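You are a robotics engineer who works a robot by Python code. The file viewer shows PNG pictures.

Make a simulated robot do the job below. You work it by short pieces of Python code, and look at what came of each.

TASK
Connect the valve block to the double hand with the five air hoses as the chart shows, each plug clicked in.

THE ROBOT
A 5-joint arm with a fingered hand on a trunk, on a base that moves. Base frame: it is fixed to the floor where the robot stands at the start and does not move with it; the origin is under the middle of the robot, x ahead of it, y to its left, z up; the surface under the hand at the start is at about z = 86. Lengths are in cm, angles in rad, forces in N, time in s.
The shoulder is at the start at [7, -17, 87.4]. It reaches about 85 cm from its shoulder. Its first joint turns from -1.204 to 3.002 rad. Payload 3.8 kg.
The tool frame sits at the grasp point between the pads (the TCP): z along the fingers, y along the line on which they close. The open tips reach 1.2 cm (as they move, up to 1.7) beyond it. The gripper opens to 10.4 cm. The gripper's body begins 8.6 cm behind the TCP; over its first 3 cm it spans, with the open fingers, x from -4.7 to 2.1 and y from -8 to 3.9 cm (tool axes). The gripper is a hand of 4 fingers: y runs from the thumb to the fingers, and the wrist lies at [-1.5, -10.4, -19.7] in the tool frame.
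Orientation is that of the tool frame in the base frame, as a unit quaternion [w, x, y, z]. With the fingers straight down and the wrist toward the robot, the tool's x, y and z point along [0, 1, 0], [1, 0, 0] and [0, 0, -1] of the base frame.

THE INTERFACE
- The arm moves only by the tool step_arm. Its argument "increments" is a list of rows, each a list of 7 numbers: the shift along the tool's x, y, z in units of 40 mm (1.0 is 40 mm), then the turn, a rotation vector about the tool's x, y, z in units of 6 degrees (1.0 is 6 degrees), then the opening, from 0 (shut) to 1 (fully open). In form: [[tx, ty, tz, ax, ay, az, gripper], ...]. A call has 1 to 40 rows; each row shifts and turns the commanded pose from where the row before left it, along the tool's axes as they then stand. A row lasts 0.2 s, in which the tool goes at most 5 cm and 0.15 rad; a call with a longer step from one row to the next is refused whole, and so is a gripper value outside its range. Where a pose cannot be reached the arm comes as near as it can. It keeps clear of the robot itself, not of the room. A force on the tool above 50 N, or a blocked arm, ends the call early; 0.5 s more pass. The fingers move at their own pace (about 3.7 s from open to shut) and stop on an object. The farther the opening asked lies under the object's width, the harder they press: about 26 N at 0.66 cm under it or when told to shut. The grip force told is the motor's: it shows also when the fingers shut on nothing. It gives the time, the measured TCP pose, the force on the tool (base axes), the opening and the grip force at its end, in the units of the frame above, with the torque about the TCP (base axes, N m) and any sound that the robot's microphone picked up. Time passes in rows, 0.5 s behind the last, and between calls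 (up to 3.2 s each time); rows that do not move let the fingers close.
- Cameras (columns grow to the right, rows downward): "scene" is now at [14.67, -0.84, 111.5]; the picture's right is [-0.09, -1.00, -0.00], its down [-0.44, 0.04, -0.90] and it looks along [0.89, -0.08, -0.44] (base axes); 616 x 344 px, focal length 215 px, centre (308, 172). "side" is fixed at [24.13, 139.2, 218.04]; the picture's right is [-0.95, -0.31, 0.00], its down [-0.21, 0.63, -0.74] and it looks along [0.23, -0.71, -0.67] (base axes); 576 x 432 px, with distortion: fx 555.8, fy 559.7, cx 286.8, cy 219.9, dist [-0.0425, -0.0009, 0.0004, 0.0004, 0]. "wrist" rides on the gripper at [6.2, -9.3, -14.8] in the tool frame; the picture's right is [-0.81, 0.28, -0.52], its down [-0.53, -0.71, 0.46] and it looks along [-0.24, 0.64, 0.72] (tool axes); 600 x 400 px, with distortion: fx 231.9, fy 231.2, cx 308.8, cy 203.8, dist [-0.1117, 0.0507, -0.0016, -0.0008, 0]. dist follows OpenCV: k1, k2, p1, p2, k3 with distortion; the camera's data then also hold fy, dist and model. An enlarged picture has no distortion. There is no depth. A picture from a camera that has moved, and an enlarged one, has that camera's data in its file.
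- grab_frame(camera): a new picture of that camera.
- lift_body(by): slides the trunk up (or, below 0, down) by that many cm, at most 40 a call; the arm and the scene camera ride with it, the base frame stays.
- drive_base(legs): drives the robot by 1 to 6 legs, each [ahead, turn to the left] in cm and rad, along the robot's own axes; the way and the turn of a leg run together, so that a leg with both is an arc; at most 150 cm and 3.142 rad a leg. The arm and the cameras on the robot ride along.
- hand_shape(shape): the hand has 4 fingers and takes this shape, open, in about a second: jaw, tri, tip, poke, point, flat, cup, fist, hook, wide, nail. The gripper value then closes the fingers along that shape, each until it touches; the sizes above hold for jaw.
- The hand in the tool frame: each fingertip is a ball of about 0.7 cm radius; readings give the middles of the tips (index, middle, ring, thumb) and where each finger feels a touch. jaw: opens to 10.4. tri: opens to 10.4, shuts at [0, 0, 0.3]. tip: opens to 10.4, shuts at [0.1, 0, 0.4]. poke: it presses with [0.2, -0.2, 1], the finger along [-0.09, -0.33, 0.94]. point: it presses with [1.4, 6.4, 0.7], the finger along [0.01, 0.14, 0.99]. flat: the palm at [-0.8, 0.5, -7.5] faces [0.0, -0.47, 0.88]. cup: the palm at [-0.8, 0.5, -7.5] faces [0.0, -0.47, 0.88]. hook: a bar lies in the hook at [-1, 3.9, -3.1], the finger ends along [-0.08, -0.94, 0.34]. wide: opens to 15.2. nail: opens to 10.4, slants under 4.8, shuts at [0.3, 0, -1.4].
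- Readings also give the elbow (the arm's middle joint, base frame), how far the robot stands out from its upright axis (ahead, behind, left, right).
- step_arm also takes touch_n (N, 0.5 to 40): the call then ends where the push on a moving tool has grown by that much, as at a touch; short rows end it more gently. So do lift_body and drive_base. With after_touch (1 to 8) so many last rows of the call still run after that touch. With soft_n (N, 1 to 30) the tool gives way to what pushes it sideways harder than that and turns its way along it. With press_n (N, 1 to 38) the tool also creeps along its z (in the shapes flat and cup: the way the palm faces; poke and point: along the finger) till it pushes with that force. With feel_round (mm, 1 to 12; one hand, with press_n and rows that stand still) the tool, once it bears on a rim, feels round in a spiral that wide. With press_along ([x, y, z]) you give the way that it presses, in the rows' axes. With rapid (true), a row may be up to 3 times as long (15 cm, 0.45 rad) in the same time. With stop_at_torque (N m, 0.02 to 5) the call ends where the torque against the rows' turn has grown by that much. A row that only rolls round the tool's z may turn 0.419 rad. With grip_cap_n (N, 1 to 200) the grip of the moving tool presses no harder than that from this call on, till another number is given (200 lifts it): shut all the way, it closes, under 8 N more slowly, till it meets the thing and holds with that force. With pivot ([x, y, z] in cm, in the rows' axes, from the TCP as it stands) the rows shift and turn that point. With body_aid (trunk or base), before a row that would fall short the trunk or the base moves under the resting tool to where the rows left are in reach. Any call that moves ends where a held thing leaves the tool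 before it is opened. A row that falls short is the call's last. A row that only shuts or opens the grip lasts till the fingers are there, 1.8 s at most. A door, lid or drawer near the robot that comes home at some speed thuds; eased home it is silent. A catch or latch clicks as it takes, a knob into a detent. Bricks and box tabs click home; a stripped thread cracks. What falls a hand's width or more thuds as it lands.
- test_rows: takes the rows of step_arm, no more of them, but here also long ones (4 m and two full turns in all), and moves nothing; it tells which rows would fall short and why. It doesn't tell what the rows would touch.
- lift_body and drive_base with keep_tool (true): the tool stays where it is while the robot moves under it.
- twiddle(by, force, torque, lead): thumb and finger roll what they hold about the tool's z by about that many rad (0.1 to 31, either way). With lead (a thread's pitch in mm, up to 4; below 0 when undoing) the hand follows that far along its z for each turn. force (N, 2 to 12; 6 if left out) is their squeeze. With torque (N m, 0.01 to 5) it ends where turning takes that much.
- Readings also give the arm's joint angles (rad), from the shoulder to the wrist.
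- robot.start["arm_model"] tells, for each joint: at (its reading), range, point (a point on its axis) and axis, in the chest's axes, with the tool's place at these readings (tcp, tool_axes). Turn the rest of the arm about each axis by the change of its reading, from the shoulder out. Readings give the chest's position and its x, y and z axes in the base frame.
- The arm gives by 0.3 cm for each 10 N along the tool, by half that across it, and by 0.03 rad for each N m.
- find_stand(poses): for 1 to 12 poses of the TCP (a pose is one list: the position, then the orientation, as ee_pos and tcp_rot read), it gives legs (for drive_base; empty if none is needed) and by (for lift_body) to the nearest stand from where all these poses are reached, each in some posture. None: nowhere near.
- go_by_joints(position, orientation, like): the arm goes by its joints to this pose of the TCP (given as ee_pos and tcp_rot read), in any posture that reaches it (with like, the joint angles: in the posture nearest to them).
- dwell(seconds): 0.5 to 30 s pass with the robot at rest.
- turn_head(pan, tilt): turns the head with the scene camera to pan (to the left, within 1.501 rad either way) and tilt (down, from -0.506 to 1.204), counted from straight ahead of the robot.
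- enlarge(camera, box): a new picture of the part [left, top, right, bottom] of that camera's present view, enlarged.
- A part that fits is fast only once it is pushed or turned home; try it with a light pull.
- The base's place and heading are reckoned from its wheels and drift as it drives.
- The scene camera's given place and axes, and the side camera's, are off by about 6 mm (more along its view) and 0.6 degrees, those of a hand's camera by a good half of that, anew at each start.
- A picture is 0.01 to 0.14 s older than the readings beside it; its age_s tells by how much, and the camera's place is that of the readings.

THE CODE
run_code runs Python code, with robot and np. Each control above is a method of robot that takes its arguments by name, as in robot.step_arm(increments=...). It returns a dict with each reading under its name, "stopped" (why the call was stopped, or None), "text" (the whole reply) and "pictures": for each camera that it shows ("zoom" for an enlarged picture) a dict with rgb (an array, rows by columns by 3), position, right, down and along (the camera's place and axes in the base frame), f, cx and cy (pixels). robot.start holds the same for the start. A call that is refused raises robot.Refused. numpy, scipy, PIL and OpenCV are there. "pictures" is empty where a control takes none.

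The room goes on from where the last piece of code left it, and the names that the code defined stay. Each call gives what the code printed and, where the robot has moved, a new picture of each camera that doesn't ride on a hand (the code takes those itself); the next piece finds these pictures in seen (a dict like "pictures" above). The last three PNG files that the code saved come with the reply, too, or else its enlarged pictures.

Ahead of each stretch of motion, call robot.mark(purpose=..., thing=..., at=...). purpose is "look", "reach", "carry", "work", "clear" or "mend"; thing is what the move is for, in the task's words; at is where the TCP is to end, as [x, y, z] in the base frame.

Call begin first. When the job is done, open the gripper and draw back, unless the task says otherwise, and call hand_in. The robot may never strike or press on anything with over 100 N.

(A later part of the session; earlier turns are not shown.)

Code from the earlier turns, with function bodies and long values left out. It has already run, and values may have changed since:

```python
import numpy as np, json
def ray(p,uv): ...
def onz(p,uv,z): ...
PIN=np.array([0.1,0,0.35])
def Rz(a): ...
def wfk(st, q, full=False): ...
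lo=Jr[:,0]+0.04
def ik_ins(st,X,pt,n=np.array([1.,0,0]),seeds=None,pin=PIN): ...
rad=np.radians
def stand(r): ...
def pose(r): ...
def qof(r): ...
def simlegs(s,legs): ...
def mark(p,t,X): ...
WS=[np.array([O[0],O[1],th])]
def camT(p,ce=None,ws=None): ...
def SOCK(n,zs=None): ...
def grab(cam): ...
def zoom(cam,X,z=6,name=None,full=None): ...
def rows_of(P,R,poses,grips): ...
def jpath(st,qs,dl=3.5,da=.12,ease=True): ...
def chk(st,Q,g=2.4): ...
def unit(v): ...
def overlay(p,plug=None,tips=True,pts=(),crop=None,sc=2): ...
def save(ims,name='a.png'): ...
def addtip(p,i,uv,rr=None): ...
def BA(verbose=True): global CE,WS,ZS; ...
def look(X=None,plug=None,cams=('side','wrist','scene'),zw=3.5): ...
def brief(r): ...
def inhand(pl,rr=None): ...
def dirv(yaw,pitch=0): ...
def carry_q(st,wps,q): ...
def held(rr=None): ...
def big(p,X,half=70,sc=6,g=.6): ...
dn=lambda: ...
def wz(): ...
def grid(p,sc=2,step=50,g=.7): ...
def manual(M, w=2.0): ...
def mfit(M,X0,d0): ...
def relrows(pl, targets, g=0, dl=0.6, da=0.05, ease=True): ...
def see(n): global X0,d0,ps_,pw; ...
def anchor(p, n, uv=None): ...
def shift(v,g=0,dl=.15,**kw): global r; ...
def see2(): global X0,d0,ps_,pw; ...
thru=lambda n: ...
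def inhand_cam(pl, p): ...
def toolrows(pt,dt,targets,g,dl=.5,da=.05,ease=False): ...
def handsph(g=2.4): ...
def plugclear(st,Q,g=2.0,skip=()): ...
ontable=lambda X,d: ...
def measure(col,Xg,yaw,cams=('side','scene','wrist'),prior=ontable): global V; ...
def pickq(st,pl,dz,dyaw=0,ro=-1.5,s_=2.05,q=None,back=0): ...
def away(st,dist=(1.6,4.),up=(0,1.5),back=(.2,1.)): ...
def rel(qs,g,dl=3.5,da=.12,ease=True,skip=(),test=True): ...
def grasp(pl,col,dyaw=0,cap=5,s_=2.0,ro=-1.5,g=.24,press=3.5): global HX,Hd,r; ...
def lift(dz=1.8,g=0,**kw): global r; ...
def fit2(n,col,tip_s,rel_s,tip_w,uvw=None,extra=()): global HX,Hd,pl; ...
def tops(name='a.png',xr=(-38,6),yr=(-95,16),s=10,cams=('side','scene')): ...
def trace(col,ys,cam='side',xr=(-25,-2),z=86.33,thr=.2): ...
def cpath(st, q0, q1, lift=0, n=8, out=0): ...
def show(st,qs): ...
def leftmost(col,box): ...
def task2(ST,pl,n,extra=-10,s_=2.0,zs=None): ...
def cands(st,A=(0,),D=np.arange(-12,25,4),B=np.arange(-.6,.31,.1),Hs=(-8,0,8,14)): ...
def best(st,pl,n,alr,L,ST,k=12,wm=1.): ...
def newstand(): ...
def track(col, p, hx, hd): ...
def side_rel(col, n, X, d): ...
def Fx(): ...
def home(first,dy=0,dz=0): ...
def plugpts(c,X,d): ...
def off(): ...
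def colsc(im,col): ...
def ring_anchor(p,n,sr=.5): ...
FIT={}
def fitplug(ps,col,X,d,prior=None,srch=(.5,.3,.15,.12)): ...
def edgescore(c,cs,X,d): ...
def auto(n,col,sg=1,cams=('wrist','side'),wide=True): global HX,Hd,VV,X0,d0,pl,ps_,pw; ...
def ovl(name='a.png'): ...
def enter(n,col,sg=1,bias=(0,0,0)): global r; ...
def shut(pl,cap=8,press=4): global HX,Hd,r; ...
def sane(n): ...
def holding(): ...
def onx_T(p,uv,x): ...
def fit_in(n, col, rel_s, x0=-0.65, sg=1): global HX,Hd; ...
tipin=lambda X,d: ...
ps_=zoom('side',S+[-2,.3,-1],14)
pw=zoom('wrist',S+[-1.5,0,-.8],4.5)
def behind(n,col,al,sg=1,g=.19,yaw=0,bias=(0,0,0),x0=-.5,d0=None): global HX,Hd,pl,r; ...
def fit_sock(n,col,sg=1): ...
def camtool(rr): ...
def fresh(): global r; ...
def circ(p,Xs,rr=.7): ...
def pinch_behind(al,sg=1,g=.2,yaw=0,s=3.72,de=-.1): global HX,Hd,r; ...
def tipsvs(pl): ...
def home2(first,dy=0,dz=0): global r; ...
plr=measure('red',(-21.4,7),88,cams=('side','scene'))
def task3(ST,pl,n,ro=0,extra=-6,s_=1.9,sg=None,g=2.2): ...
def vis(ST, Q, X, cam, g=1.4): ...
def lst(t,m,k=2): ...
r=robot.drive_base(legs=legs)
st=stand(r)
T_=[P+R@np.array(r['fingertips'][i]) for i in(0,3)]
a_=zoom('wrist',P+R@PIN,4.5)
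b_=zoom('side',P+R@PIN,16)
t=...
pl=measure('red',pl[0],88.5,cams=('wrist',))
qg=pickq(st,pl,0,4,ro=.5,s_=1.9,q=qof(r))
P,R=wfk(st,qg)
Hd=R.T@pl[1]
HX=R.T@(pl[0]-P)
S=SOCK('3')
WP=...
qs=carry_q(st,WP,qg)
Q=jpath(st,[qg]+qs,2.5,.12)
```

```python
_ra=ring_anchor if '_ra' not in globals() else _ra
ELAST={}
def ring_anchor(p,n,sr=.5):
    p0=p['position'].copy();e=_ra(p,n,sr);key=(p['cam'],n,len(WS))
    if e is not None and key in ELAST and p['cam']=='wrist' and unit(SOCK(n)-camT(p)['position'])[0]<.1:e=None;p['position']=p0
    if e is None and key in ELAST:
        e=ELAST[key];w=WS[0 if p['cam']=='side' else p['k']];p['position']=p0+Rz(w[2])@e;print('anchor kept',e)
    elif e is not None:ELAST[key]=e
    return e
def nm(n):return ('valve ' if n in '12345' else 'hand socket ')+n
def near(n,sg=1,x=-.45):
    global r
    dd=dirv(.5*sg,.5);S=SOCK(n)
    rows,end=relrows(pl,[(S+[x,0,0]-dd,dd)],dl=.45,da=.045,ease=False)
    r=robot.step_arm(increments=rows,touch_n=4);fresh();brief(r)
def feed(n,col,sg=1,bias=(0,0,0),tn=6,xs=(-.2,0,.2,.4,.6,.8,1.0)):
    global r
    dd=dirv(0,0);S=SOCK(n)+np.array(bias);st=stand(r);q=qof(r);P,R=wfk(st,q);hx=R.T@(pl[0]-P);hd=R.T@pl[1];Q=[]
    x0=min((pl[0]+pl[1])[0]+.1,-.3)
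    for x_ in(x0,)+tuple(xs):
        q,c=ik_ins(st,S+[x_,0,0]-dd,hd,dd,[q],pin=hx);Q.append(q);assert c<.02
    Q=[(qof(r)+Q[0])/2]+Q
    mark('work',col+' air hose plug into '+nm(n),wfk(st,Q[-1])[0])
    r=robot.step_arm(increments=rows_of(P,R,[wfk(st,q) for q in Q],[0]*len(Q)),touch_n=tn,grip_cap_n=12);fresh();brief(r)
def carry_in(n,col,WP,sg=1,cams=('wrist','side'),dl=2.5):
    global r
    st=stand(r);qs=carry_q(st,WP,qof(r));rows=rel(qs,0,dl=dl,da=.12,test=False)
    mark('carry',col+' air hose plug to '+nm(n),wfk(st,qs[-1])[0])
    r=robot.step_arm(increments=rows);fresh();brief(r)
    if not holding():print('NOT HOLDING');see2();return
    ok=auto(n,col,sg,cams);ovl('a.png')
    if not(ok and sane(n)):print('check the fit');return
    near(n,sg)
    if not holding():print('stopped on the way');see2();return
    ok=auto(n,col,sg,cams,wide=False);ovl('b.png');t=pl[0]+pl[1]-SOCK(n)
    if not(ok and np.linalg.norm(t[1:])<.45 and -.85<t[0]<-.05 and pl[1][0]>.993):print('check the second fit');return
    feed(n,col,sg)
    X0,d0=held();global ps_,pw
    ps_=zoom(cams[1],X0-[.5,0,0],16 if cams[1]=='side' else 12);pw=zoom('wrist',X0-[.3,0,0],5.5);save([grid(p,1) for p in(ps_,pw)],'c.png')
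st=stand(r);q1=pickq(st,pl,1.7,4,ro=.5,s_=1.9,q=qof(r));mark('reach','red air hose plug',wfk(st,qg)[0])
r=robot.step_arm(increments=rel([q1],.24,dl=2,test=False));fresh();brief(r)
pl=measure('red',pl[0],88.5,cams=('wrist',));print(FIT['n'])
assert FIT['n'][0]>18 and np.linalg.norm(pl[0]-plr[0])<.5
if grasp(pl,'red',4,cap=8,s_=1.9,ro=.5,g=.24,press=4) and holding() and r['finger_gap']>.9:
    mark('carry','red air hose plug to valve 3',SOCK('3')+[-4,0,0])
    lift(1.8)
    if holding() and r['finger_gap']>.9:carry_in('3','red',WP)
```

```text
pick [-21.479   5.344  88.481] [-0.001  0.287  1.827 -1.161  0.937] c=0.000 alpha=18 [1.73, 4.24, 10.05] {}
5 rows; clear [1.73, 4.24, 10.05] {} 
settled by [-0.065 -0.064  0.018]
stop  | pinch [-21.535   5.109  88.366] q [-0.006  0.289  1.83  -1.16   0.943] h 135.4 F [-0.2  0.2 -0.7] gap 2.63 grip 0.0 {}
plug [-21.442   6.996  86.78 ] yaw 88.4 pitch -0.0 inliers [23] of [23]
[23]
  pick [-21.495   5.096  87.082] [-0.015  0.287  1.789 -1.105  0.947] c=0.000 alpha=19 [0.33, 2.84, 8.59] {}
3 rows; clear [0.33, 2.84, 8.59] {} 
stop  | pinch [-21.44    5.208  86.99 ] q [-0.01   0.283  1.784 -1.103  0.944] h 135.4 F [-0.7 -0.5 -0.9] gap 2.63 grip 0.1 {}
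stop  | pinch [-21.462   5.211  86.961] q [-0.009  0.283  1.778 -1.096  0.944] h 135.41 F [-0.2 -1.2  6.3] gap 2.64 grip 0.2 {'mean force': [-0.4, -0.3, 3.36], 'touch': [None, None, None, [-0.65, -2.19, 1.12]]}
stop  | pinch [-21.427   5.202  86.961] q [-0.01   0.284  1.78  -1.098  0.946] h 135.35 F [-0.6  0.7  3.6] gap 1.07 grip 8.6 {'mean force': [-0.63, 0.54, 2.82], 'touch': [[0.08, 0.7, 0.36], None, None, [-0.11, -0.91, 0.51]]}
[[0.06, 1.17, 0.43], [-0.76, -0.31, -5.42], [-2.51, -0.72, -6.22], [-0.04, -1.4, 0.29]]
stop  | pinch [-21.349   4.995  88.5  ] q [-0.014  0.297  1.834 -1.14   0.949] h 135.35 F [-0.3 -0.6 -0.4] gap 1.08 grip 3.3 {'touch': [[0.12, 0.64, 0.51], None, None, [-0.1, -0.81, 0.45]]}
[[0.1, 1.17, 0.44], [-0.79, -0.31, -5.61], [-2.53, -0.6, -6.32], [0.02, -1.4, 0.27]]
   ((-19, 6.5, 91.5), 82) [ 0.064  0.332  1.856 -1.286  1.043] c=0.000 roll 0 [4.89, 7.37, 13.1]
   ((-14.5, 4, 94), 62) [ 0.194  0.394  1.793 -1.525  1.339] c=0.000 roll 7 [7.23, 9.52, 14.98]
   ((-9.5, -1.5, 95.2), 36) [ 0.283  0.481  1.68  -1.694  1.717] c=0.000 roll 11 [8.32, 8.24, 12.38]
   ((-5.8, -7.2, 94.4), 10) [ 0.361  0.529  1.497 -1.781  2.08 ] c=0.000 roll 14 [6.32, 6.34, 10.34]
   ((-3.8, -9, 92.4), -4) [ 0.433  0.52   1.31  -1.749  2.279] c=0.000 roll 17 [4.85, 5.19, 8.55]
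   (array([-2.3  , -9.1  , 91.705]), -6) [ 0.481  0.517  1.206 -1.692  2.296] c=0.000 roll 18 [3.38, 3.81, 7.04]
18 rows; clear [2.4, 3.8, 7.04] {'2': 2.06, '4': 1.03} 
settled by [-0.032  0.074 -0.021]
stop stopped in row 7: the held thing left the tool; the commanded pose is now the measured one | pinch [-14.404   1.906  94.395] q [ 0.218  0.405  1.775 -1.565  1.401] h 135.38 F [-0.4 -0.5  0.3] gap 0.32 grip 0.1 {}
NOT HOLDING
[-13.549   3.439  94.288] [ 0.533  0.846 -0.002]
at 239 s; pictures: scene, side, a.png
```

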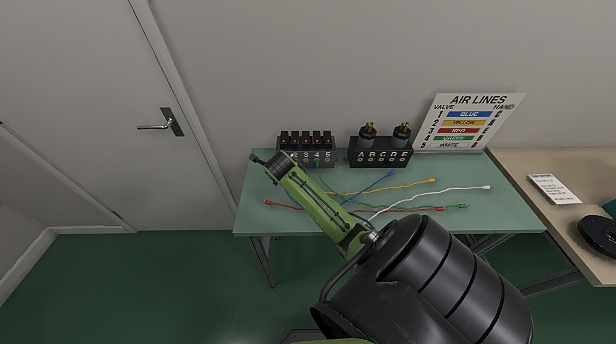

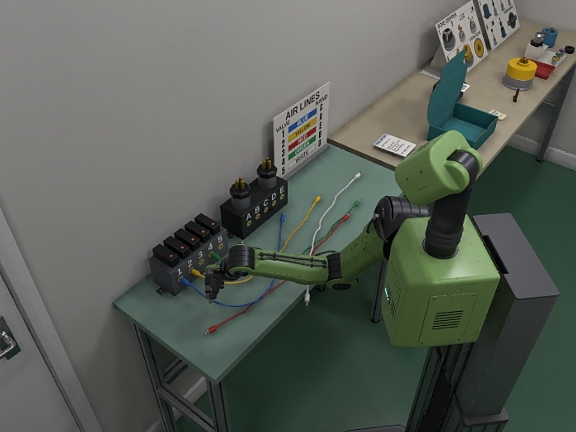

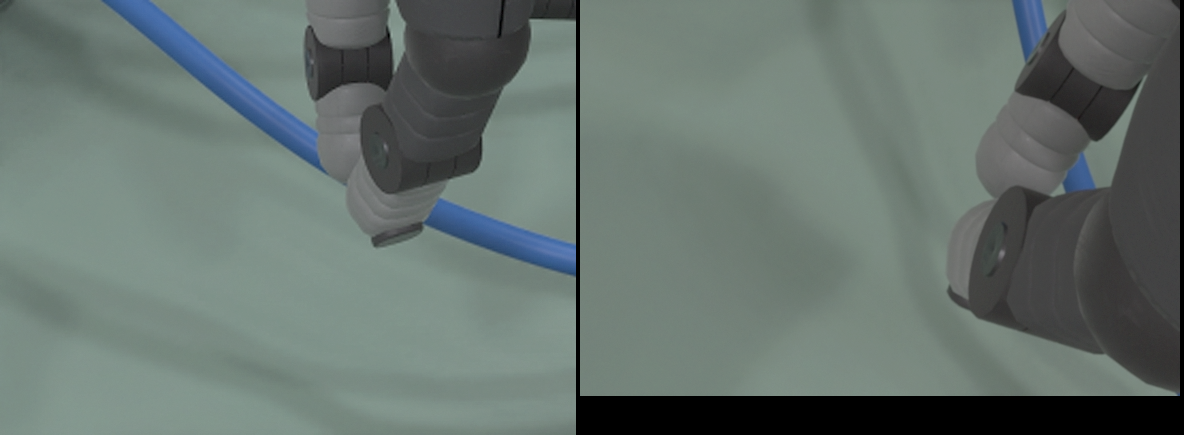

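```python
import linecache,re
ks=[k for k in linecache.cache if not k.startswith('/')];print(len(ks),ks[:3],ks[-3:])
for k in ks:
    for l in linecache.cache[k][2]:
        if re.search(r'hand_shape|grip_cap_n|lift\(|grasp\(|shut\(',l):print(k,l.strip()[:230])
```

```text
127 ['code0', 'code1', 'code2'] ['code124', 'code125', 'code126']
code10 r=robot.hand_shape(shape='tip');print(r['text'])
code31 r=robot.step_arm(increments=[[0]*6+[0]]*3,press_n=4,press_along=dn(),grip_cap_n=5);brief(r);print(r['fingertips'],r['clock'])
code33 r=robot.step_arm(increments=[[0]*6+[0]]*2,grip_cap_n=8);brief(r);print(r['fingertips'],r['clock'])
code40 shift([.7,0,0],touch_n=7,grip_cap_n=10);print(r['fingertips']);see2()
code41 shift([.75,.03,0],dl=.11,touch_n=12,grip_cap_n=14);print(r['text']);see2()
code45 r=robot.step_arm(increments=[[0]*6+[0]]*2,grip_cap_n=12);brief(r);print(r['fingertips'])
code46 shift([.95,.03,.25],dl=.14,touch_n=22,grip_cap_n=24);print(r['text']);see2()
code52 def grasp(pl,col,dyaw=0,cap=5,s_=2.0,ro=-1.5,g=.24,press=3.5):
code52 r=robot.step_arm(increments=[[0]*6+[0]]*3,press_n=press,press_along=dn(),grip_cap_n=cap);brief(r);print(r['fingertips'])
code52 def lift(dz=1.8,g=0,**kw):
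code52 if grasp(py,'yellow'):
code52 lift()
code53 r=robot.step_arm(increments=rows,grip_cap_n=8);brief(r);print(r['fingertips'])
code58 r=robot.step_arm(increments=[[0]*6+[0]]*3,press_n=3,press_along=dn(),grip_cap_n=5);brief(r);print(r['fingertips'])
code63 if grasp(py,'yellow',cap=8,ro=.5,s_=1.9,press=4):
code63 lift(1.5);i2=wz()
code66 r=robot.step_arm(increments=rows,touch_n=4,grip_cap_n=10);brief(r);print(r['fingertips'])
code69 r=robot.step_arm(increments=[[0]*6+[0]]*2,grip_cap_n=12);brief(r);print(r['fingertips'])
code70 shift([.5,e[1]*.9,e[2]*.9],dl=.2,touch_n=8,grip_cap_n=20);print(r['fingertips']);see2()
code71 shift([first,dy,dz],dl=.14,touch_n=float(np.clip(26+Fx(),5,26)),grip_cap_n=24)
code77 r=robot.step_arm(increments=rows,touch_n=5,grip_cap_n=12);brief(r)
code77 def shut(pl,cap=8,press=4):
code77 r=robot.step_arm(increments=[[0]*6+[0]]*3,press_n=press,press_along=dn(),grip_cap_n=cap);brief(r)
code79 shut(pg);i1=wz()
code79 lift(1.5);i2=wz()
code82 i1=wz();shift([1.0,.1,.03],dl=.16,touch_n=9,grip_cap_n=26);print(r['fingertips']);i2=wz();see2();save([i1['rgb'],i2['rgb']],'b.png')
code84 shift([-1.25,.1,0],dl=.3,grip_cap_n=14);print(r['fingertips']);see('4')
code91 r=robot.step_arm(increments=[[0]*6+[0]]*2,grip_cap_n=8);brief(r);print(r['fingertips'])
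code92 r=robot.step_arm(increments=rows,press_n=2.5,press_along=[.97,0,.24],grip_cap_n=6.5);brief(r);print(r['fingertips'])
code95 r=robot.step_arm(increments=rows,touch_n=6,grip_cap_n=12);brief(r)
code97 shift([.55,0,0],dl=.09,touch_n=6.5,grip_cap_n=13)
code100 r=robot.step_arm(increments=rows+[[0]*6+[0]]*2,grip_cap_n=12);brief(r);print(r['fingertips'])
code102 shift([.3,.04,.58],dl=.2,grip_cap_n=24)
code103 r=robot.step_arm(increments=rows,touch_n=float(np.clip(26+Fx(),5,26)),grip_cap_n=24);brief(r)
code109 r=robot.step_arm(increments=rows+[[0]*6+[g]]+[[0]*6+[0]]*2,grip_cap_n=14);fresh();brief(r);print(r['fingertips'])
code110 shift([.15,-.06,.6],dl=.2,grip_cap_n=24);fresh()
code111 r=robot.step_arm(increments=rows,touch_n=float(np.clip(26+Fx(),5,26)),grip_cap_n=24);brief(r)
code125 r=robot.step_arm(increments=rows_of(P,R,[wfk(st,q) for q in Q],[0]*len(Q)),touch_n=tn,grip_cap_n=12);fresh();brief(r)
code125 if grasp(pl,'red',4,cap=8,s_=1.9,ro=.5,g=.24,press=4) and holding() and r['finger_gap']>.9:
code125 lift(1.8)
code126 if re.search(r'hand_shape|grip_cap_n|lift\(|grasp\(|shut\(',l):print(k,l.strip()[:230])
at 239 s; pictures: none, as the robot has not moved
```

```python
f=grab('side'); X=onz(camT(f),(208,331),86.8) if False else None
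tops(xr=(-38,6),yr=(-50,16),s=14)
```

```text
at 239 s; pictures: a.png
```

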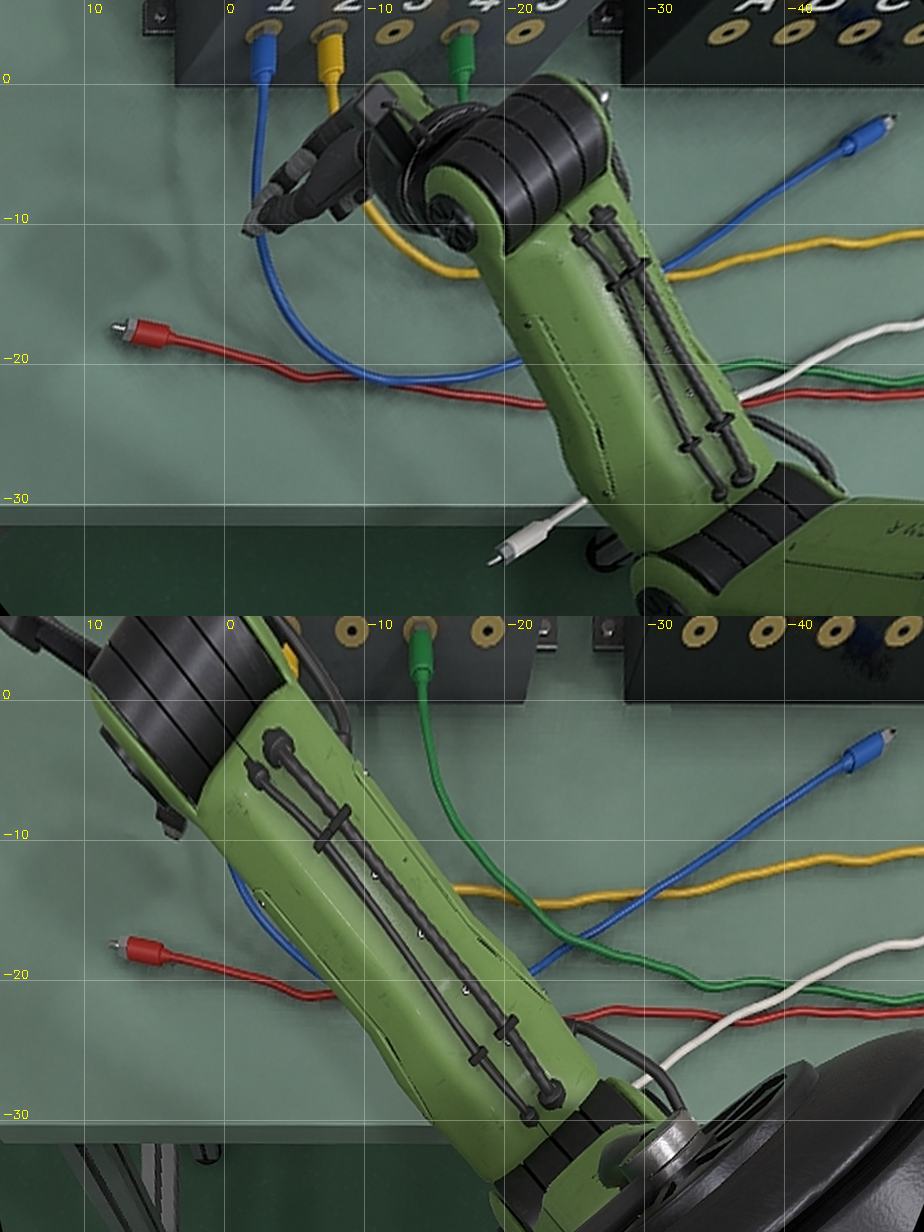

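```python
plr=measure('red',(-17.6,7.2),82,cams=('side','wrist'))
save([grid(zoom('side',[-21,-11,86.5],10),1),grid(zoom('wrist',[-21,-11,86.5],4) or grab('wrist'),1)],'b.png')
st=stand(r);L,ST=cands(st,A=(0,),D=np.arange(-6,11,2),B=np.arange(-.05,.31,.05),Hs=(-6,0,6));lo[2]=.6;t=task3(ST,plr,'3',0);lo[2]=.3
m=t['g']&(t['al']<25)
for i in np.nonzero(m)[0][np.argsort((np.abs(t['roll']-12)+np.abs(t['al']-15))[m])[:14]]:print(L[i].round(2),ST[i].round(2),'al %.0f roll %.0f'%(t['al'][i],t['roll'][i]),t['Q'][i].round(2),t['Q2'][i].round(2))
for ro in(-4,-2,0):
    for dy in(0,4):
        t=task3(st[None],(plr[0],Rz(rad(dy))@plr[1]),'3',ro);print(ro,dy,t['g'],t['al'],t['roll'],t['Q2'])
```

```text
plug [-17.641   7.189  86.869] yaw 77.6 pitch -0.9 inliers [27, 37] of [34, 37]
[ 0.  -6.   0.2 -6. ] [-80.46 -15.97   0.98 129.38] al 20 roll 11 [ 0.11  0.52  1.74 -1.36  1.37] [ 0.62  0.7   1.   -1.74  2.24]
[ 0.   -6.    0.25 -6.  ] [-80.34 -16.06   1.03 129.38] al 13 roll 7 [ 0.13  0.56  1.73 -1.47  1.35] [ 0.68  0.74  0.86 -1.77  2.15]
[ 0.  -4.   0.2 -6. ] [-79.18 -14.44   0.98 129.38] al 17 roll 8 [ 0.07  0.54  1.8  -1.42  1.38] [ 0.58  0.71  1.05 -1.81  2.21]
[ 0.   -4.    0.15 -6.  ] [-79.26 -14.37   0.93 129.38] al 24 roll 12 [ 0.06  0.5   1.81 -1.3   1.39] [ 0.53  0.67  1.17 -1.76  2.31]
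[ 0.   -2.    0.15 -6.  ] [-77.94 -12.87   0.93 129.38] al 22 roll 9 [ 0.01  0.52  1.87 -1.34  1.4 ] [ 0.49  0.69  1.22 -1.82  2.29]
[ 0.  -4.   0.3  0. ] [-79.02 -14.55   1.08 135.38] al 19 roll 3 [-0.08  0.61  1.69 -1.21  1.57] [ 0.47  0.74  0.91 -1.66  2.32]
[ 0.  -2.   0.3  0. ] [-77.82 -12.96   1.08 135.38] al 16 roll -0 [-0.11  0.62  1.74 -1.28  1.56] [ 0.44  0.75  0.93 -1.73  2.28]
[ 0.  -6.   0.3  0. ] [-80.21 -16.15   1.08 135.38] al 23 roll 7 [-0.06  0.61  1.64 -1.11  1.61] [ 0.47  0.73  0.91 -1.59  2.39]
[0.  0.  0.3 0. ] [-76.62 -11.37   1.08 135.38] al 13 roll -3 [-0.15  0.64  1.79 -1.33  1.56] [ 0.41  0.76  0.95 -1.79  2.25]
-4 0 [ True] [30.151] [22.219] [[ 0.393  0.534  1.28  -1.542  2.438]]
-4 4 [ True] [22.196] [18.55] [[ 0.492  0.525  1.163 -1.617  2.288]]
-2 0 [ True] [38.521] [27.974] [[ 0.296  0.546  1.372 -1.436  2.618]]
-2 4 [ True] [26.366] [20.274] [[ 0.439  0.53   1.228 -1.581  2.364]]
0 0 [False] [48.075] [37.57] [[ 0.19   0.562  1.444 -1.273  2.862]]
0 4 [ True] [31.342] [22.91] [[ 0.379  0.536  1.295 -1.528  2.462]]
at 239 s; pictures: a.png, b.png
```

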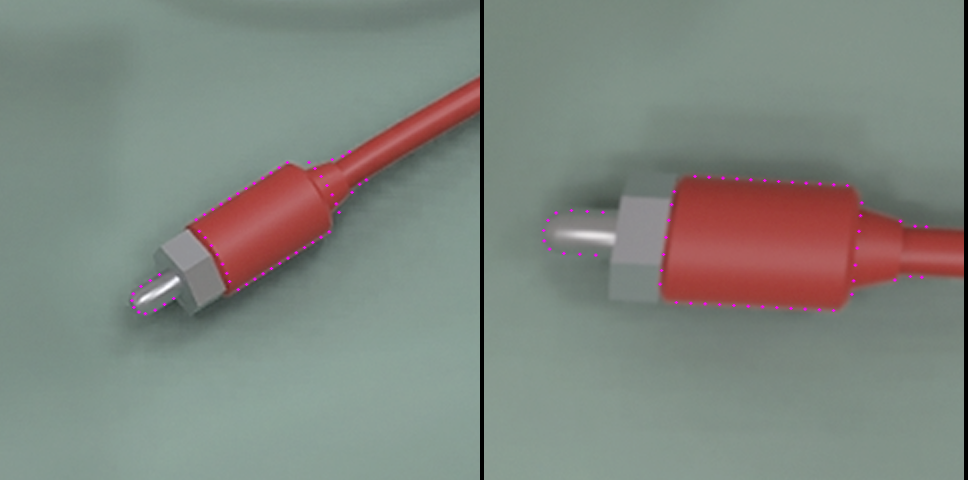

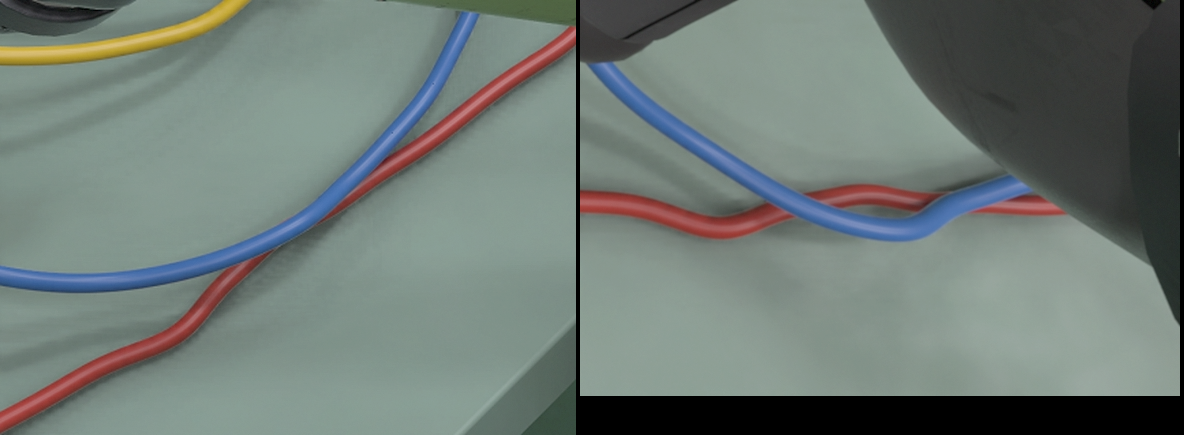

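```python
st=stand(r);tg=np.r_[simlegs(st,[[-5,.2]]),st[3]-6]
qh=pickq(tg,plr,4.5,0,ro=0,s_=1.9,q=qof(r));print(wfk(st,qh)[0])
mark('mend','red air hose plug',wfk(st,qh)[0])
r=robot.hand_shape(shape='nail');print(r['fingertips'],r['finger_gap'])
r=robot.step_arm(increments=rel([qh],.24,dl=2,da=.06)+[[0]*6+[.24]]);fresh();brief(r);print(r['fingertips'])
P,R=pose(r);T_=[P+R@np.array(r['fingertips'][i]) for i in(0,3)];M=P+R@[0,0,-2]
VV={c:zoom(c,M,z) for c,z in(('wrist',3),('side',10),('scene',6))}
for c,nme in zip(VV,'abc'):save([circ(VV[c],T_)],nme+'.png')
```

```text
pick [-18.048   5.334  91.399] [ 0.201  0.536  1.832 -1.622  1.262] c=0.000 alpha=12 [4.68, 7.21, 13.58] {}
[-12.071  -3.666  97.722]
[[-0.01, 5.64, 0.13], [-0.88, -0.47, -4.61], [-2.48, -0.78, -5.58], [-0.07, -5.5, 0.35]] 9.24
6 rows; clear [7.78, 9.11, 13.98] {} every row is in reach
settled by [-0.019 -0.046 -0.043]
stop  | pinch [-12.27   -3.594  97.245] q [ 0.192  0.539  1.839 -1.62   1.271] h 135.38 F [-0.4 -0.5  0.9] gap 2.54 grip 0.0 {}
[[0.25, 1.72, -1.42], [-0.85, -0.39, -4.84], [-2.48, -0.78, -5.58], [0.23, -2.18, -1.49]]
wrist [590.275 289.697] 51.853816456140095
wrist [513.423 544.433] 60.59932302419425
side [522.274 394.854] 47.22175760037378
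side [626.191 564.046] 47.98823805217101
scene [633.942 321.956] 22.961531897499555
scene [578.005 408.836] 23.706350549327425
at 242 s; pictures: scene, side, a.png, b.png, c.png
```

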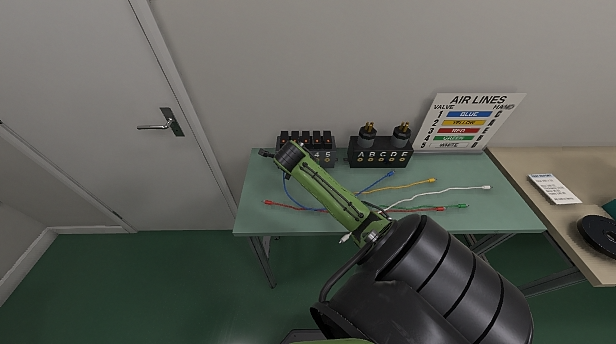

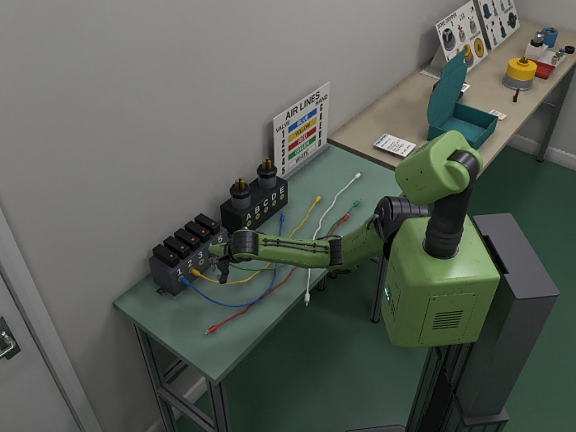

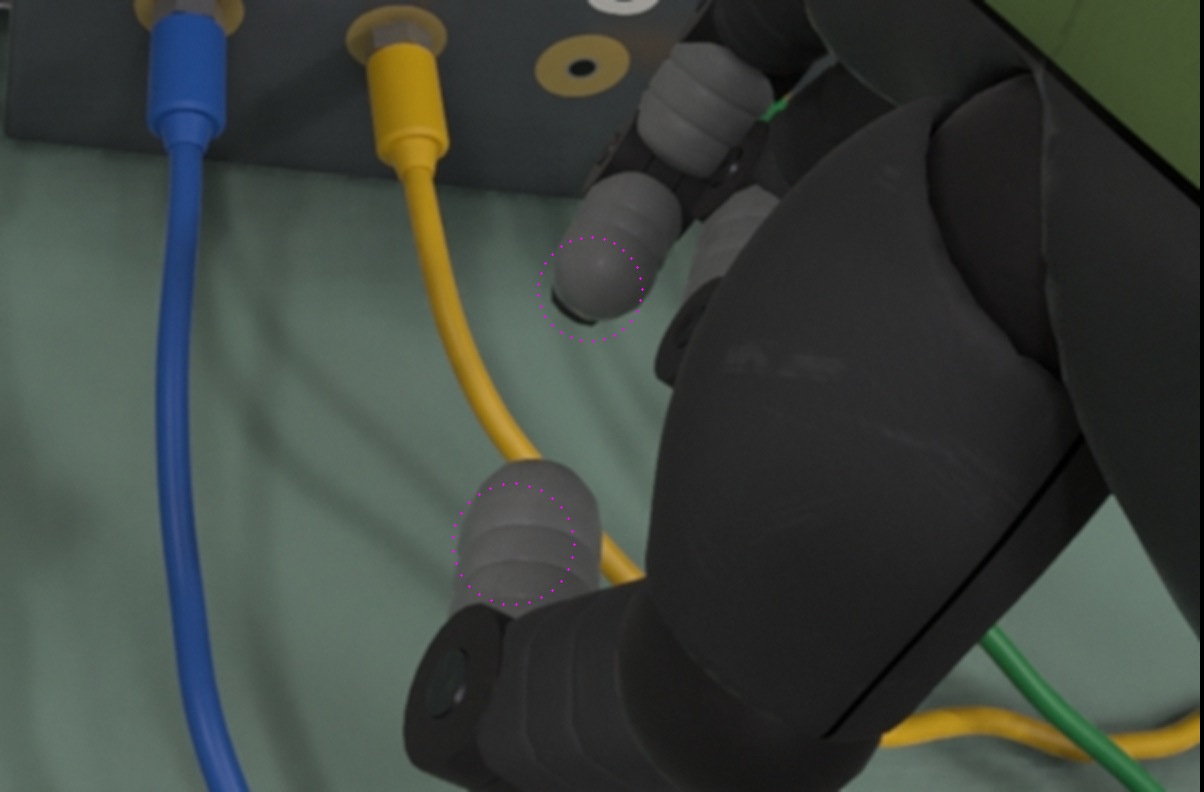

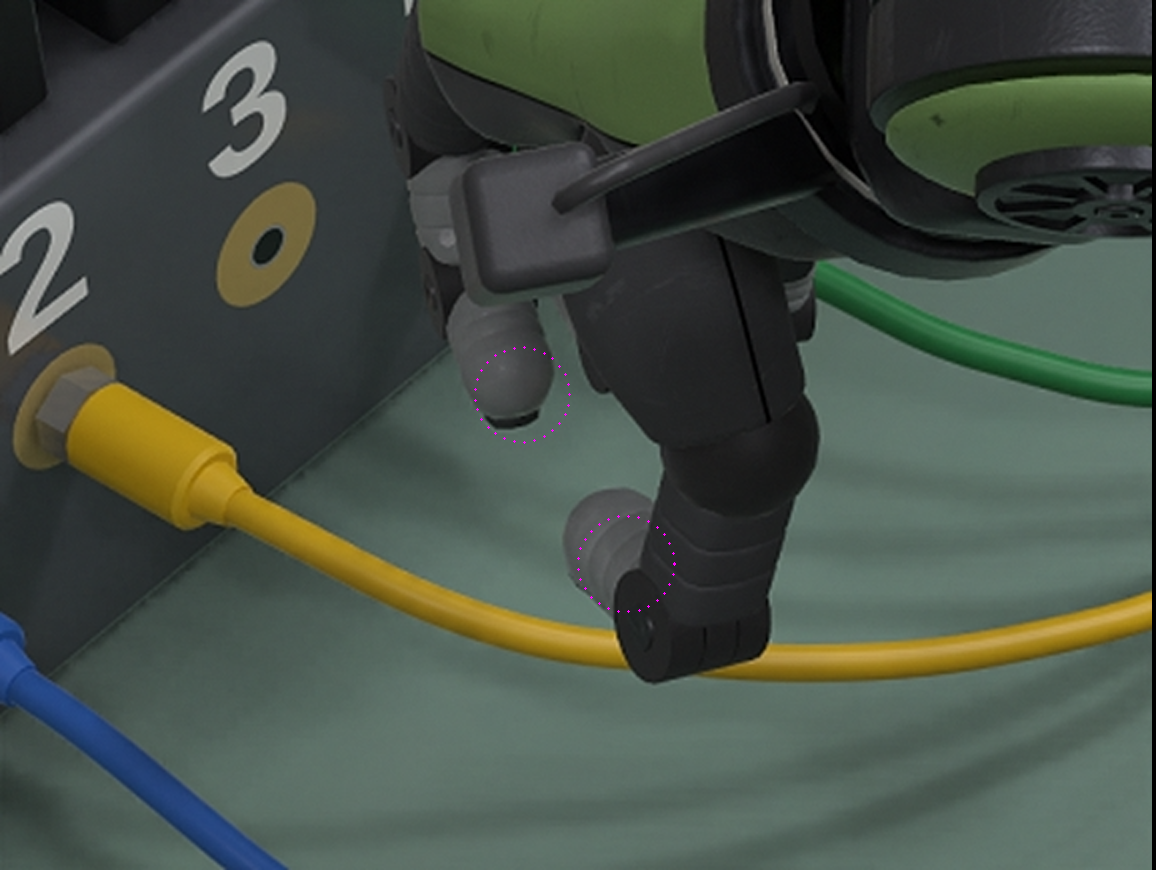

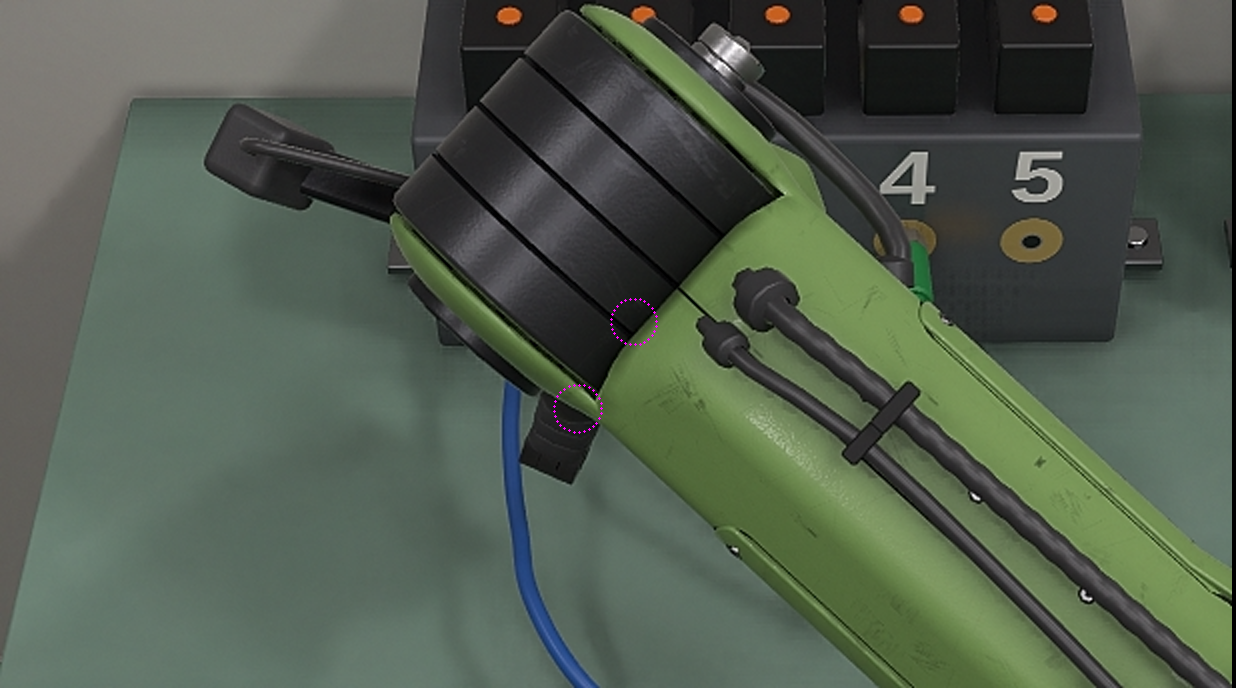

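```python
def tri(obs):
    A=np.zeros((3,3));b_=np.zeros(3);L=[]
    for p,uv in obs:
        o,d=ray(camT(p),np.array(uv)/2);d=unit(d);M=np.eye(3)-np.outer(d,d);A+=M;b_+=M@o;L.append((o,M))
    X=np.linalg.solve(A,b_);return X,[round(float(np.linalg.norm(M@(X-o))),2) for o,M in L]
def onx_tool(p,uv,x):
    o,d=ray(camT(p),np.array(uv)/2);o=R.T@(o-P);d=R.T@d;return o+d*(x-o[0])/d[0]
e=_ra(VV['wrist'],'3');P,R=pose(r);P=P+e
for name,a,b_,x in(('IP side',(448,682),(636,630),1.2),('DIP side',(605,160),(432,295),1.2),('index ball',(600,272),(508,372),.25),('thumb ball',(535,520),(615,537),.23),('index nail',(572,312),(512,424),.25),('thumb MC',(790,690),(742,440),.3)):
    X,res=tri([(VV['wrist'],a),(VV['side'],b_)]);print(name,R.T@(X-P),res,onx_tool(VV['wrist'],a,x))
```

```text
anchor wrist [0.055 0.014 0.042]
IP side [ 0.876 -4.242 -2.197] [0.09, 0.09] [ 1.2   -4.643 -3.193]
DIP side [ 0.449  4.47  -0.958] [0.06, 0.06] [ 1.2    2.587 -2.757]
index ball [ 0.371  1.824 -1.743] [0.04, 0.04] [ 0.25   1.966 -1.55 ]
thumb ball [ 0.219 -1.905 -1.735] [0.04, 0.04] [ 0.23  -1.975 -1.861]
index nail [ 0.044  2.03  -0.444] [0.07, 0.07] [ 0.25   1.511 -1.063]
thumb MC [-0.016 -4.8   -6.317] [0.19, 0.19] [ 0.3   -5.053 -7.015]
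at 242 s; pictures: none, as the robot has not moved
```

```python
st=stand(r);L,ST=cands(st,A=(0,),D=(-7,-6,-5,-4),B=(.12,.15,.18,.21),Hs=(-6,));lo[2]=.55;t=task3(ST,(plr[0],Rz(rad(2))@plr[1]),'3',-1.5,s_=2.15);lo[2]=.3
for i in range(len(L)):print(t['g'][i],L[i].round(2),ST[i].round(2),'al %.0f roll %.0f'%(t['al'][i],t['roll'][i]),t['Q'][i].round(2),t['Q2'][i].round(2),np.round(vis(ST[i][None],t['Q2'][i][None],SOCK('3')+[.7,0,0],'side'),1).ravel())
```

```text
True [ 0.   -7.    0.12 -6.  ] [-81.35 -16.55   0.9  129.38] al 20 roll 17 [ 0.22  0.42  1.66 -1.32  1.22] [ 0.7   0.62  0.95 -1.66  2.22] [0.6 0.3]
True [ 0.   -7.    0.15 -6.  ] [-81.27 -16.62   0.93 129.38] al 18 roll 15 [ 0.21  0.45  1.66 -1.37  1.23] [ 0.72  0.64  0.9  -1.68  2.19] [0.4 0.1]
True [ 0.   -7.    0.18 -6.  ] [-81.18 -16.69   0.96 129.38] al 15 roll 13 [ 0.21  0.48  1.66 -1.42  1.23] [ 0.74  0.67  0.84 -1.7   2.15] [ 0.2 -0.1]
True [ 0.   -7.    0.21 -6.  ] [-81.1  -16.75   0.99 129.38] al 12 roll 12 [ 0.21  0.5   1.66 -1.46  1.23] [ 0.77  0.69  0.76 -1.71  2.11] [ 0.  -0.3]
True [ 0.   -6.    0.12 -6.  ] [-80.68 -15.81   0.9  129.38] al 20 roll 16 [ 0.19  0.43  1.69 -1.35  1.23] [ 0.68  0.62  0.99 -1.7   2.22] [0.5 0.2]
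True [ 0.   -6.    0.15 -6.  ] [-80.61 -15.87   0.93 129.38] al 17 roll 14 [ 0.19  0.46  1.7  -1.39  1.23] [ 0.7   0.65  0.93 -1.72  2.18] [0.2 0. ]
True [ 0.   -6.    0.18 -6.  ] [-80.54 -15.92   0.96 129.38] al 14 roll 12 [ 0.19  0.48  1.7  -1.44  1.23] [ 0.72  0.67  0.87 -1.74  2.14] [ 0.  -0.2]
True [ 0.   -6.    0.21 -6.  ] [-80.47 -15.98   0.99 129.38] al 11 roll 10 [ 0.19  0.51  1.69 -1.49  1.23] [ 0.75  0.7   0.8  -1.75  2.1 ] [-0.1 -0.4]
True [ 0.   -5.    0.12 -6.  ] [-80.01 -15.07   0.9  129.38] al 19 roll 14 [ 0.17  0.44  1.73 -1.37  1.23] [ 0.65  0.63  1.02 -1.74  2.21] [0.3 0.1]
True [ 0.   -5.    0.15 -6.  ] [-79.95 -15.12   0.93 129.38] al 16 roll 12 [ 0.17  0.47  1.73 -1.42  1.23] [ 0.67  0.66  0.97 -1.76  2.17] [ 0.1 -0.1]
True [ 0.   -5.    0.18 -6.  ] [-79.89 -15.16   0.96 129.38] al 13 roll 10 [ 0.17  0.49  1.73 -1.47  1.24] [ 0.7   0.68  0.91 -1.77  2.13] [-0.2 -0.4]
False [ 0.   -5.    0.21 -6.  ] [-79.83 -15.21   0.99 129.38] al 10 roll 9 [ 0.17  0.52  1.72 -1.52  1.23] [ 0.72  0.71  0.83 -1.78  2.09] [-0.3 -0.6]
True [ 0.   -4.    0.12 -6.  ] [-79.34 -14.33   0.9  129.38] al 18 roll 13 [ 0.15  0.44  1.76 -1.39  1.23] [ 0.63  0.64  1.06 -1.77  2.2 ] [0.2 0. ]
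True [ 0.   -4.    0.15 -6.  ] [-79.29 -14.37   0.93 129.38] al 15 roll 11 [ 0.15  0.47  1.76 -1.44  1.24] [ 0.65  0.66  1.   -1.79  2.16] [-0.1 -0.3]
False [ 0.   -4.    0.18 -6.  ] [-79.24 -14.4    0.96 129.38] al 12 roll 9 [ 0.15  0.5   1.76 -1.49  1.24] [ 0.67  0.69  0.94 -1.81  2.12] [-0.3 -0.5]
False [ 0.   -4.    0.21 -6.  ] [-79.2  -14.44   0.99 129.38] al 9 roll 7 [ 0.15  0.52  1.75 -1.54  1.23] [ 0.7   0.71  0.86 -1.82  2.08] [-0.4 -0.7]
at 242 s; pictures: none, as the robot has not moved
```

```python
mark('mend','red air hose plug',plr[0]+[-.4,-2,4.5])
r=robot.drive_base(legs=[[-6,.165]])
r=robot.hand_shape(shape='tip')
r=robot.lift_body(by=-6);fresh();brief(r);newstand()
pl=measure('red',plr[0],77.6,cams=('wrist',));st=stand(r)
lo[2]=.55
for ro in(-1.5,0):
    for dy in(0,2,4):
        t=task3(st[None],(pl[0],Rz(rad(dy))@pl[1]),'3',ro,s_=2.15);print(ro,dy,t['g'],t['al'],t['roll'],t['Q2'],plugclear(st,t['Q2'],2.1))
lo[2]=.3
```

```text
settled by [-0.012 -0.046 -0.073]
stop  | pinch [-18.295   2.331  91.364] q [ 0.194  0.536  1.838 -1.624  1.27 ] h 129.42 F [-0.5 -0.2  0. ] gap 9.89 grip 0.1 {}
cost 47.5 254 ZS 91.62 W [90.69  40.808 -0.342]
stand [-80.558 -16.158   0.939 129.42 ] [('scene', '12345'), ('scene', 'ABCDE'), ('wrist', '12')]
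plug [-17.787   7.294  86.78 ] yaw 78.4 pitch -0.0 inliers [35] of [37]
-1.5 0 [ True] [17.928] [13.341] [[ 0.674  0.658  0.958 -1.724  2.203]] {'2': 1.18, '4': 0.34}
-1.5 2 [ True] [14.982] [13.224] [[ 0.721  0.656  0.889 -1.727  2.153]] {'2': 1.18, '4': 0.35}
-1.5 4 [ True] [12.531] [13.323] [[ 0.762  0.656  0.826 -1.725  2.112]] {'2': 1.19, '4': 0.35}
0 0 [ True] [22.448] [13.977] [[ 0.607  0.662  1.051 -1.711  2.282]] {'2': 1.19, '4': 0.33}
0 2 [ True] [18.493] [13.391] [[ 0.666  0.658  0.97  -1.723  2.213]] {'2': 1.18, '4': 0.34}
0 4 [ True] [15.473] [13.226] [[ 0.713  0.656  0.901 -1.727  2.161]] {'2': 1.18, '4': 0.35}
at 246 s; pictures: scene, side, a.png
```

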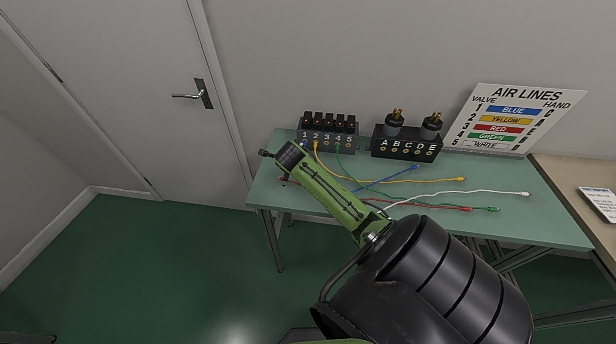

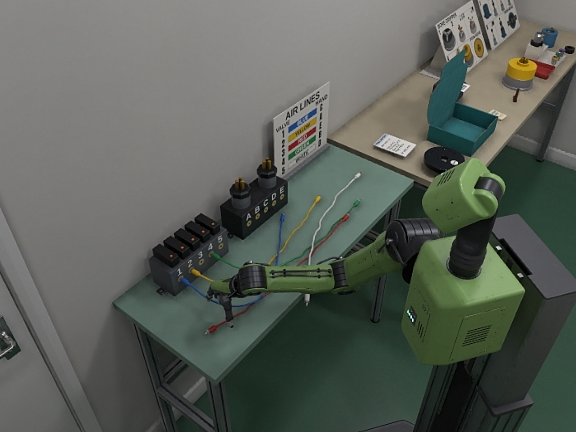

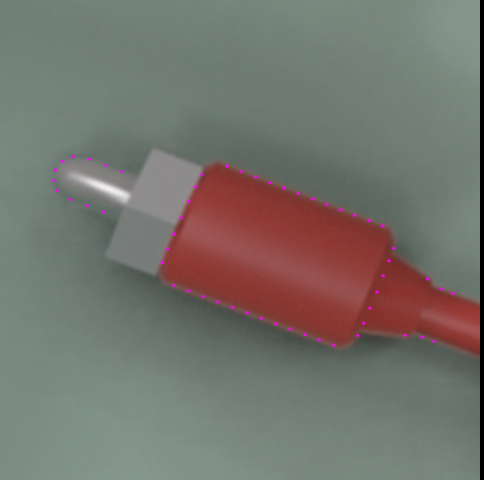

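```python
S=SOCK('3');WP=[((-21,7.1,90),85),((-23.3,5.6,93.8),86),((-19.5,2.6,96.5),66),((-12,-2.3,96.6),38),((-6.5,-7.4,94.6),10),((-3.8,-9,92.4),-3),(S+[-2.3,-.1,.1],-5)]
qg=pickq(st,pl,0,1.5,ro=-1.5,s_=2.15,q=qof(r));P,R=wfk(st,qg);Hd=R.T@pl[1];HX=R.T@(pl[0]-P)
qs=carry_q(st,WP,qg);Q=jpath(st,[qg]+qs,2.5,.12);print(len(Q),chk(st,Q[2:],1.4),plugclear(st,Q,1.4))
def carry_in(n,col,WP,sg=1,cams=('wrist','side'),dl=2.5,cap=10.5):
    global r
    st=stand(r);qs=carry_q(st,WP,qof(r));rows=rel(qs,0,dl=dl,da=.12,test=False)
    mark('carry',col+' air hose plug to '+nm(n),wfk(st,qs[-1])[0])
    r=robot.step_arm(increments=rows,grip_cap_n=cap);fresh();brief(r);print(r['fingertips'])
    if not holding():print('NOT HOLDING');see2();return
    aim_in(n,col,sg,cams)
def aim_in(n,col,sg=1,cams=('wrist','side')):
    global ps_,pw
    ok=auto(n,col,sg,cams);ovl('a.png')
    if not(ok and sane(n)):print('check the fit');return
    near(n,sg)
    if not holding():print('stopped on the way');see2();return
    ok=auto(n,col,sg,cams,wide=False);ovl('b.png');t=pl[0]+pl[1]-SOCK(n)
    if not(ok and np.linalg.norm(t[1:])<.45 and -.85<t[0]<-.05 and pl[1][0]>.993):print('check the second fit');return
    feed(n,col,sg)
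    X0,d0=held()
    ps_=zoom(cams[1],X0-[.5,0,0],16 if cams[1]=='side' else 12);pw=zoom('wrist',X0-[.3,0,0],5.5);save([grid(p,1) for p in(ps_,pw)],'c.png')
def liftoff(cap=10):
    global r
    st=stand(r);q=qof(r);P,R=wfk(st,q)
    q1,c=ik_ins(st,P+R@HX+[0,0,.9],Hd,R@Hd,[q],pin=HX)
    Q=[q+(q1-q)*t for t in(.25,.45,.7,1)]
    r=robot.step_arm(increments=rows_of(P,R,[wfk(st,q) for q in Q],[0]*4),grip_cap_n=cap);brief(r);print(r['fingertips'])
q1=pickq(st,pl,1.7,1.5,ro=-1.5,s_=2.15,q=qof(r));mark('reach','red air hose plug',wfk(st,qg)[0])
r=robot.step_arm(increments=rel([q1],.24,dl=.6,test=False)+[[0]*6+[.24]]);fresh();brief(r)
pl=measure('red',pl[0],78.4,cams=('wrist',));print(FIT['n'])
assert FIT['n'][0]>18 and np.linalg.norm(pl[0]-plr[0])<.5 and r['finger_gap']<3
if grasp(pl,'red',1.5,cap=8,s_=2.15,ro=-1.5,g=.24,press=3.5) and holding() and r['finger_gap']>.9:
    mark('carry','red air hose plug to valve 3',SOCK('3')+[-4,0,0])
    i1=wz();liftoff();i2=wz();save([i1['rgb'],i2['rgb']],'d.png')
    if holding() and r['finger_gap']>.9 and r['gripper_force']>6:carry_in('3','red',WP)
```

```text
pick [-18.22    5.188  86.781] [ 0.185  0.464  1.698 -1.395  1.24 ] c=0.000 alpha=16 [0.03, 2.49, 8.58] {}
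   ((-21, 7.1, 90), 85) [ 0.107  0.483  1.901 -1.444  1.176] c=0.000 roll -2 [3.21, 5.7, 11.8]
   ((-23.3, 5.6, 93.8), 86) [ 0.056  0.53   2.09  -1.557  1.197] c=0.000 roll -5 [6.94, 9.36, 15.58]
   ((-19.5, 2.6, 96.5), 66) [ 0.187  0.581  2.037 -1.83   1.429] c=0.000 roll -0 [9.76, 12.31, 14.61]
   ((-12, -2.3, 96.6), 38) [ 0.343  0.642  1.756 -1.958  1.742] c=0.000 roll 4 [9.81, 11.52, 15.0]
   ((-6.5, -7.4, 94.6), 10) [ 0.488  0.661  1.396 -1.967  2.073] c=0.023 roll 8 [7.34, 7.34, 11.13]
   ((-3.8, -9, 92.4), -3) [ 0.598  0.647  1.137 -1.897  2.235] c=0.000 roll 11 [5.27, 5.49, 8.37]
   (array([-2.3  , -9.1  , 91.717]), -5) [ 0.652  0.645  1.019 -1.826  2.25 ] c=0.000 roll 12 [3.72, 3.98, 6.81]
20 [3.72, 3.98, 6.81] {'2': 1.72, '4': 1.29}
  pick [-18.22    5.188  88.481] [ 0.215  0.468  1.727 -1.473  1.21 ] c=0.000 alpha=14 [1.73, 4.2, 10.44] {}
10 rows; clear [1.73, 4.2, 10.44] {} 
settled by [-0.134  0.127 -0.014]
stop  | pinch [-18.232   5.321  88.361] q [ 0.215  0.466  1.726 -1.471  1.215] h 129.43 F [0.4 0.  0.4] gap 2.35 grip 0.0 {}
plug [-17.7     7.319  86.78 ] yaw 78.0 pitch -0.0 inliers [24] of [25]
[24]
  pick [-18.147   5.216  87.08 ] [ 0.188  0.465  1.703 -1.403  1.247] c=0.000 alpha=16 [0.33, 2.79, 8.86] {}
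3 rows; clear [0.33, 2.79, 8.86] {} 
stop  | pinch [-18.058   5.215  86.989] q [ 0.19   0.468  1.7   -1.403  1.236] h 129.43 F [ 0.  -0.1 -0.9] gap 2.41 grip 0.1 {}
stop  | pinch [-18.054   5.175  86.961] q [ 0.187  0.468  1.696 -1.393  1.243] h 129.43 F [1.1 0.9 3.4] gap 2.45 grip 0.1 {'mean force': [0.75, -0.28, 1.88], 'touch': [[-0.56, 1.97, 1.15], None, None, [-0.61, -2.22, 1.22]]}
stop  | pinch [-18.075   5.146  86.731] q [ 0.185  0.468  1.698 -1.395  1.244] h 129.42 F [0.1 0.4 2.1] gap 1.13 grip 8.1 {'mean force': [-0.01, 0.17, 3.08], 'touch': [[0.02, 0.89, 0.46], None, None, [0.06, -0.65, 0.54]]}
[[0.03, 1.32, 0.38], [-0.9, -0.29, -5.52], [-2.48, -0.6, -6.37], [0.1, -1.19, 0.29]]
stop  | pinch [-17.971   5.097  87.65 ] q [ 0.194  0.473  1.714 -1.419  1.241] h 129.43 F [ 0.6 -0.6 -0.7] gap 1.22 grip 4.7 {'touch': [[0.13, 0.93, 0.39], None, None, [0.0, -0.59, 0.36]]}
[[0.03, 1.32, 0.38], [-0.84, -0.24, -5.71], [-2.49, -0.59, -6.39], [0.0, -1.19, 0.32]]
at 254 s; pictures: scene, side, a.png, d.png
```

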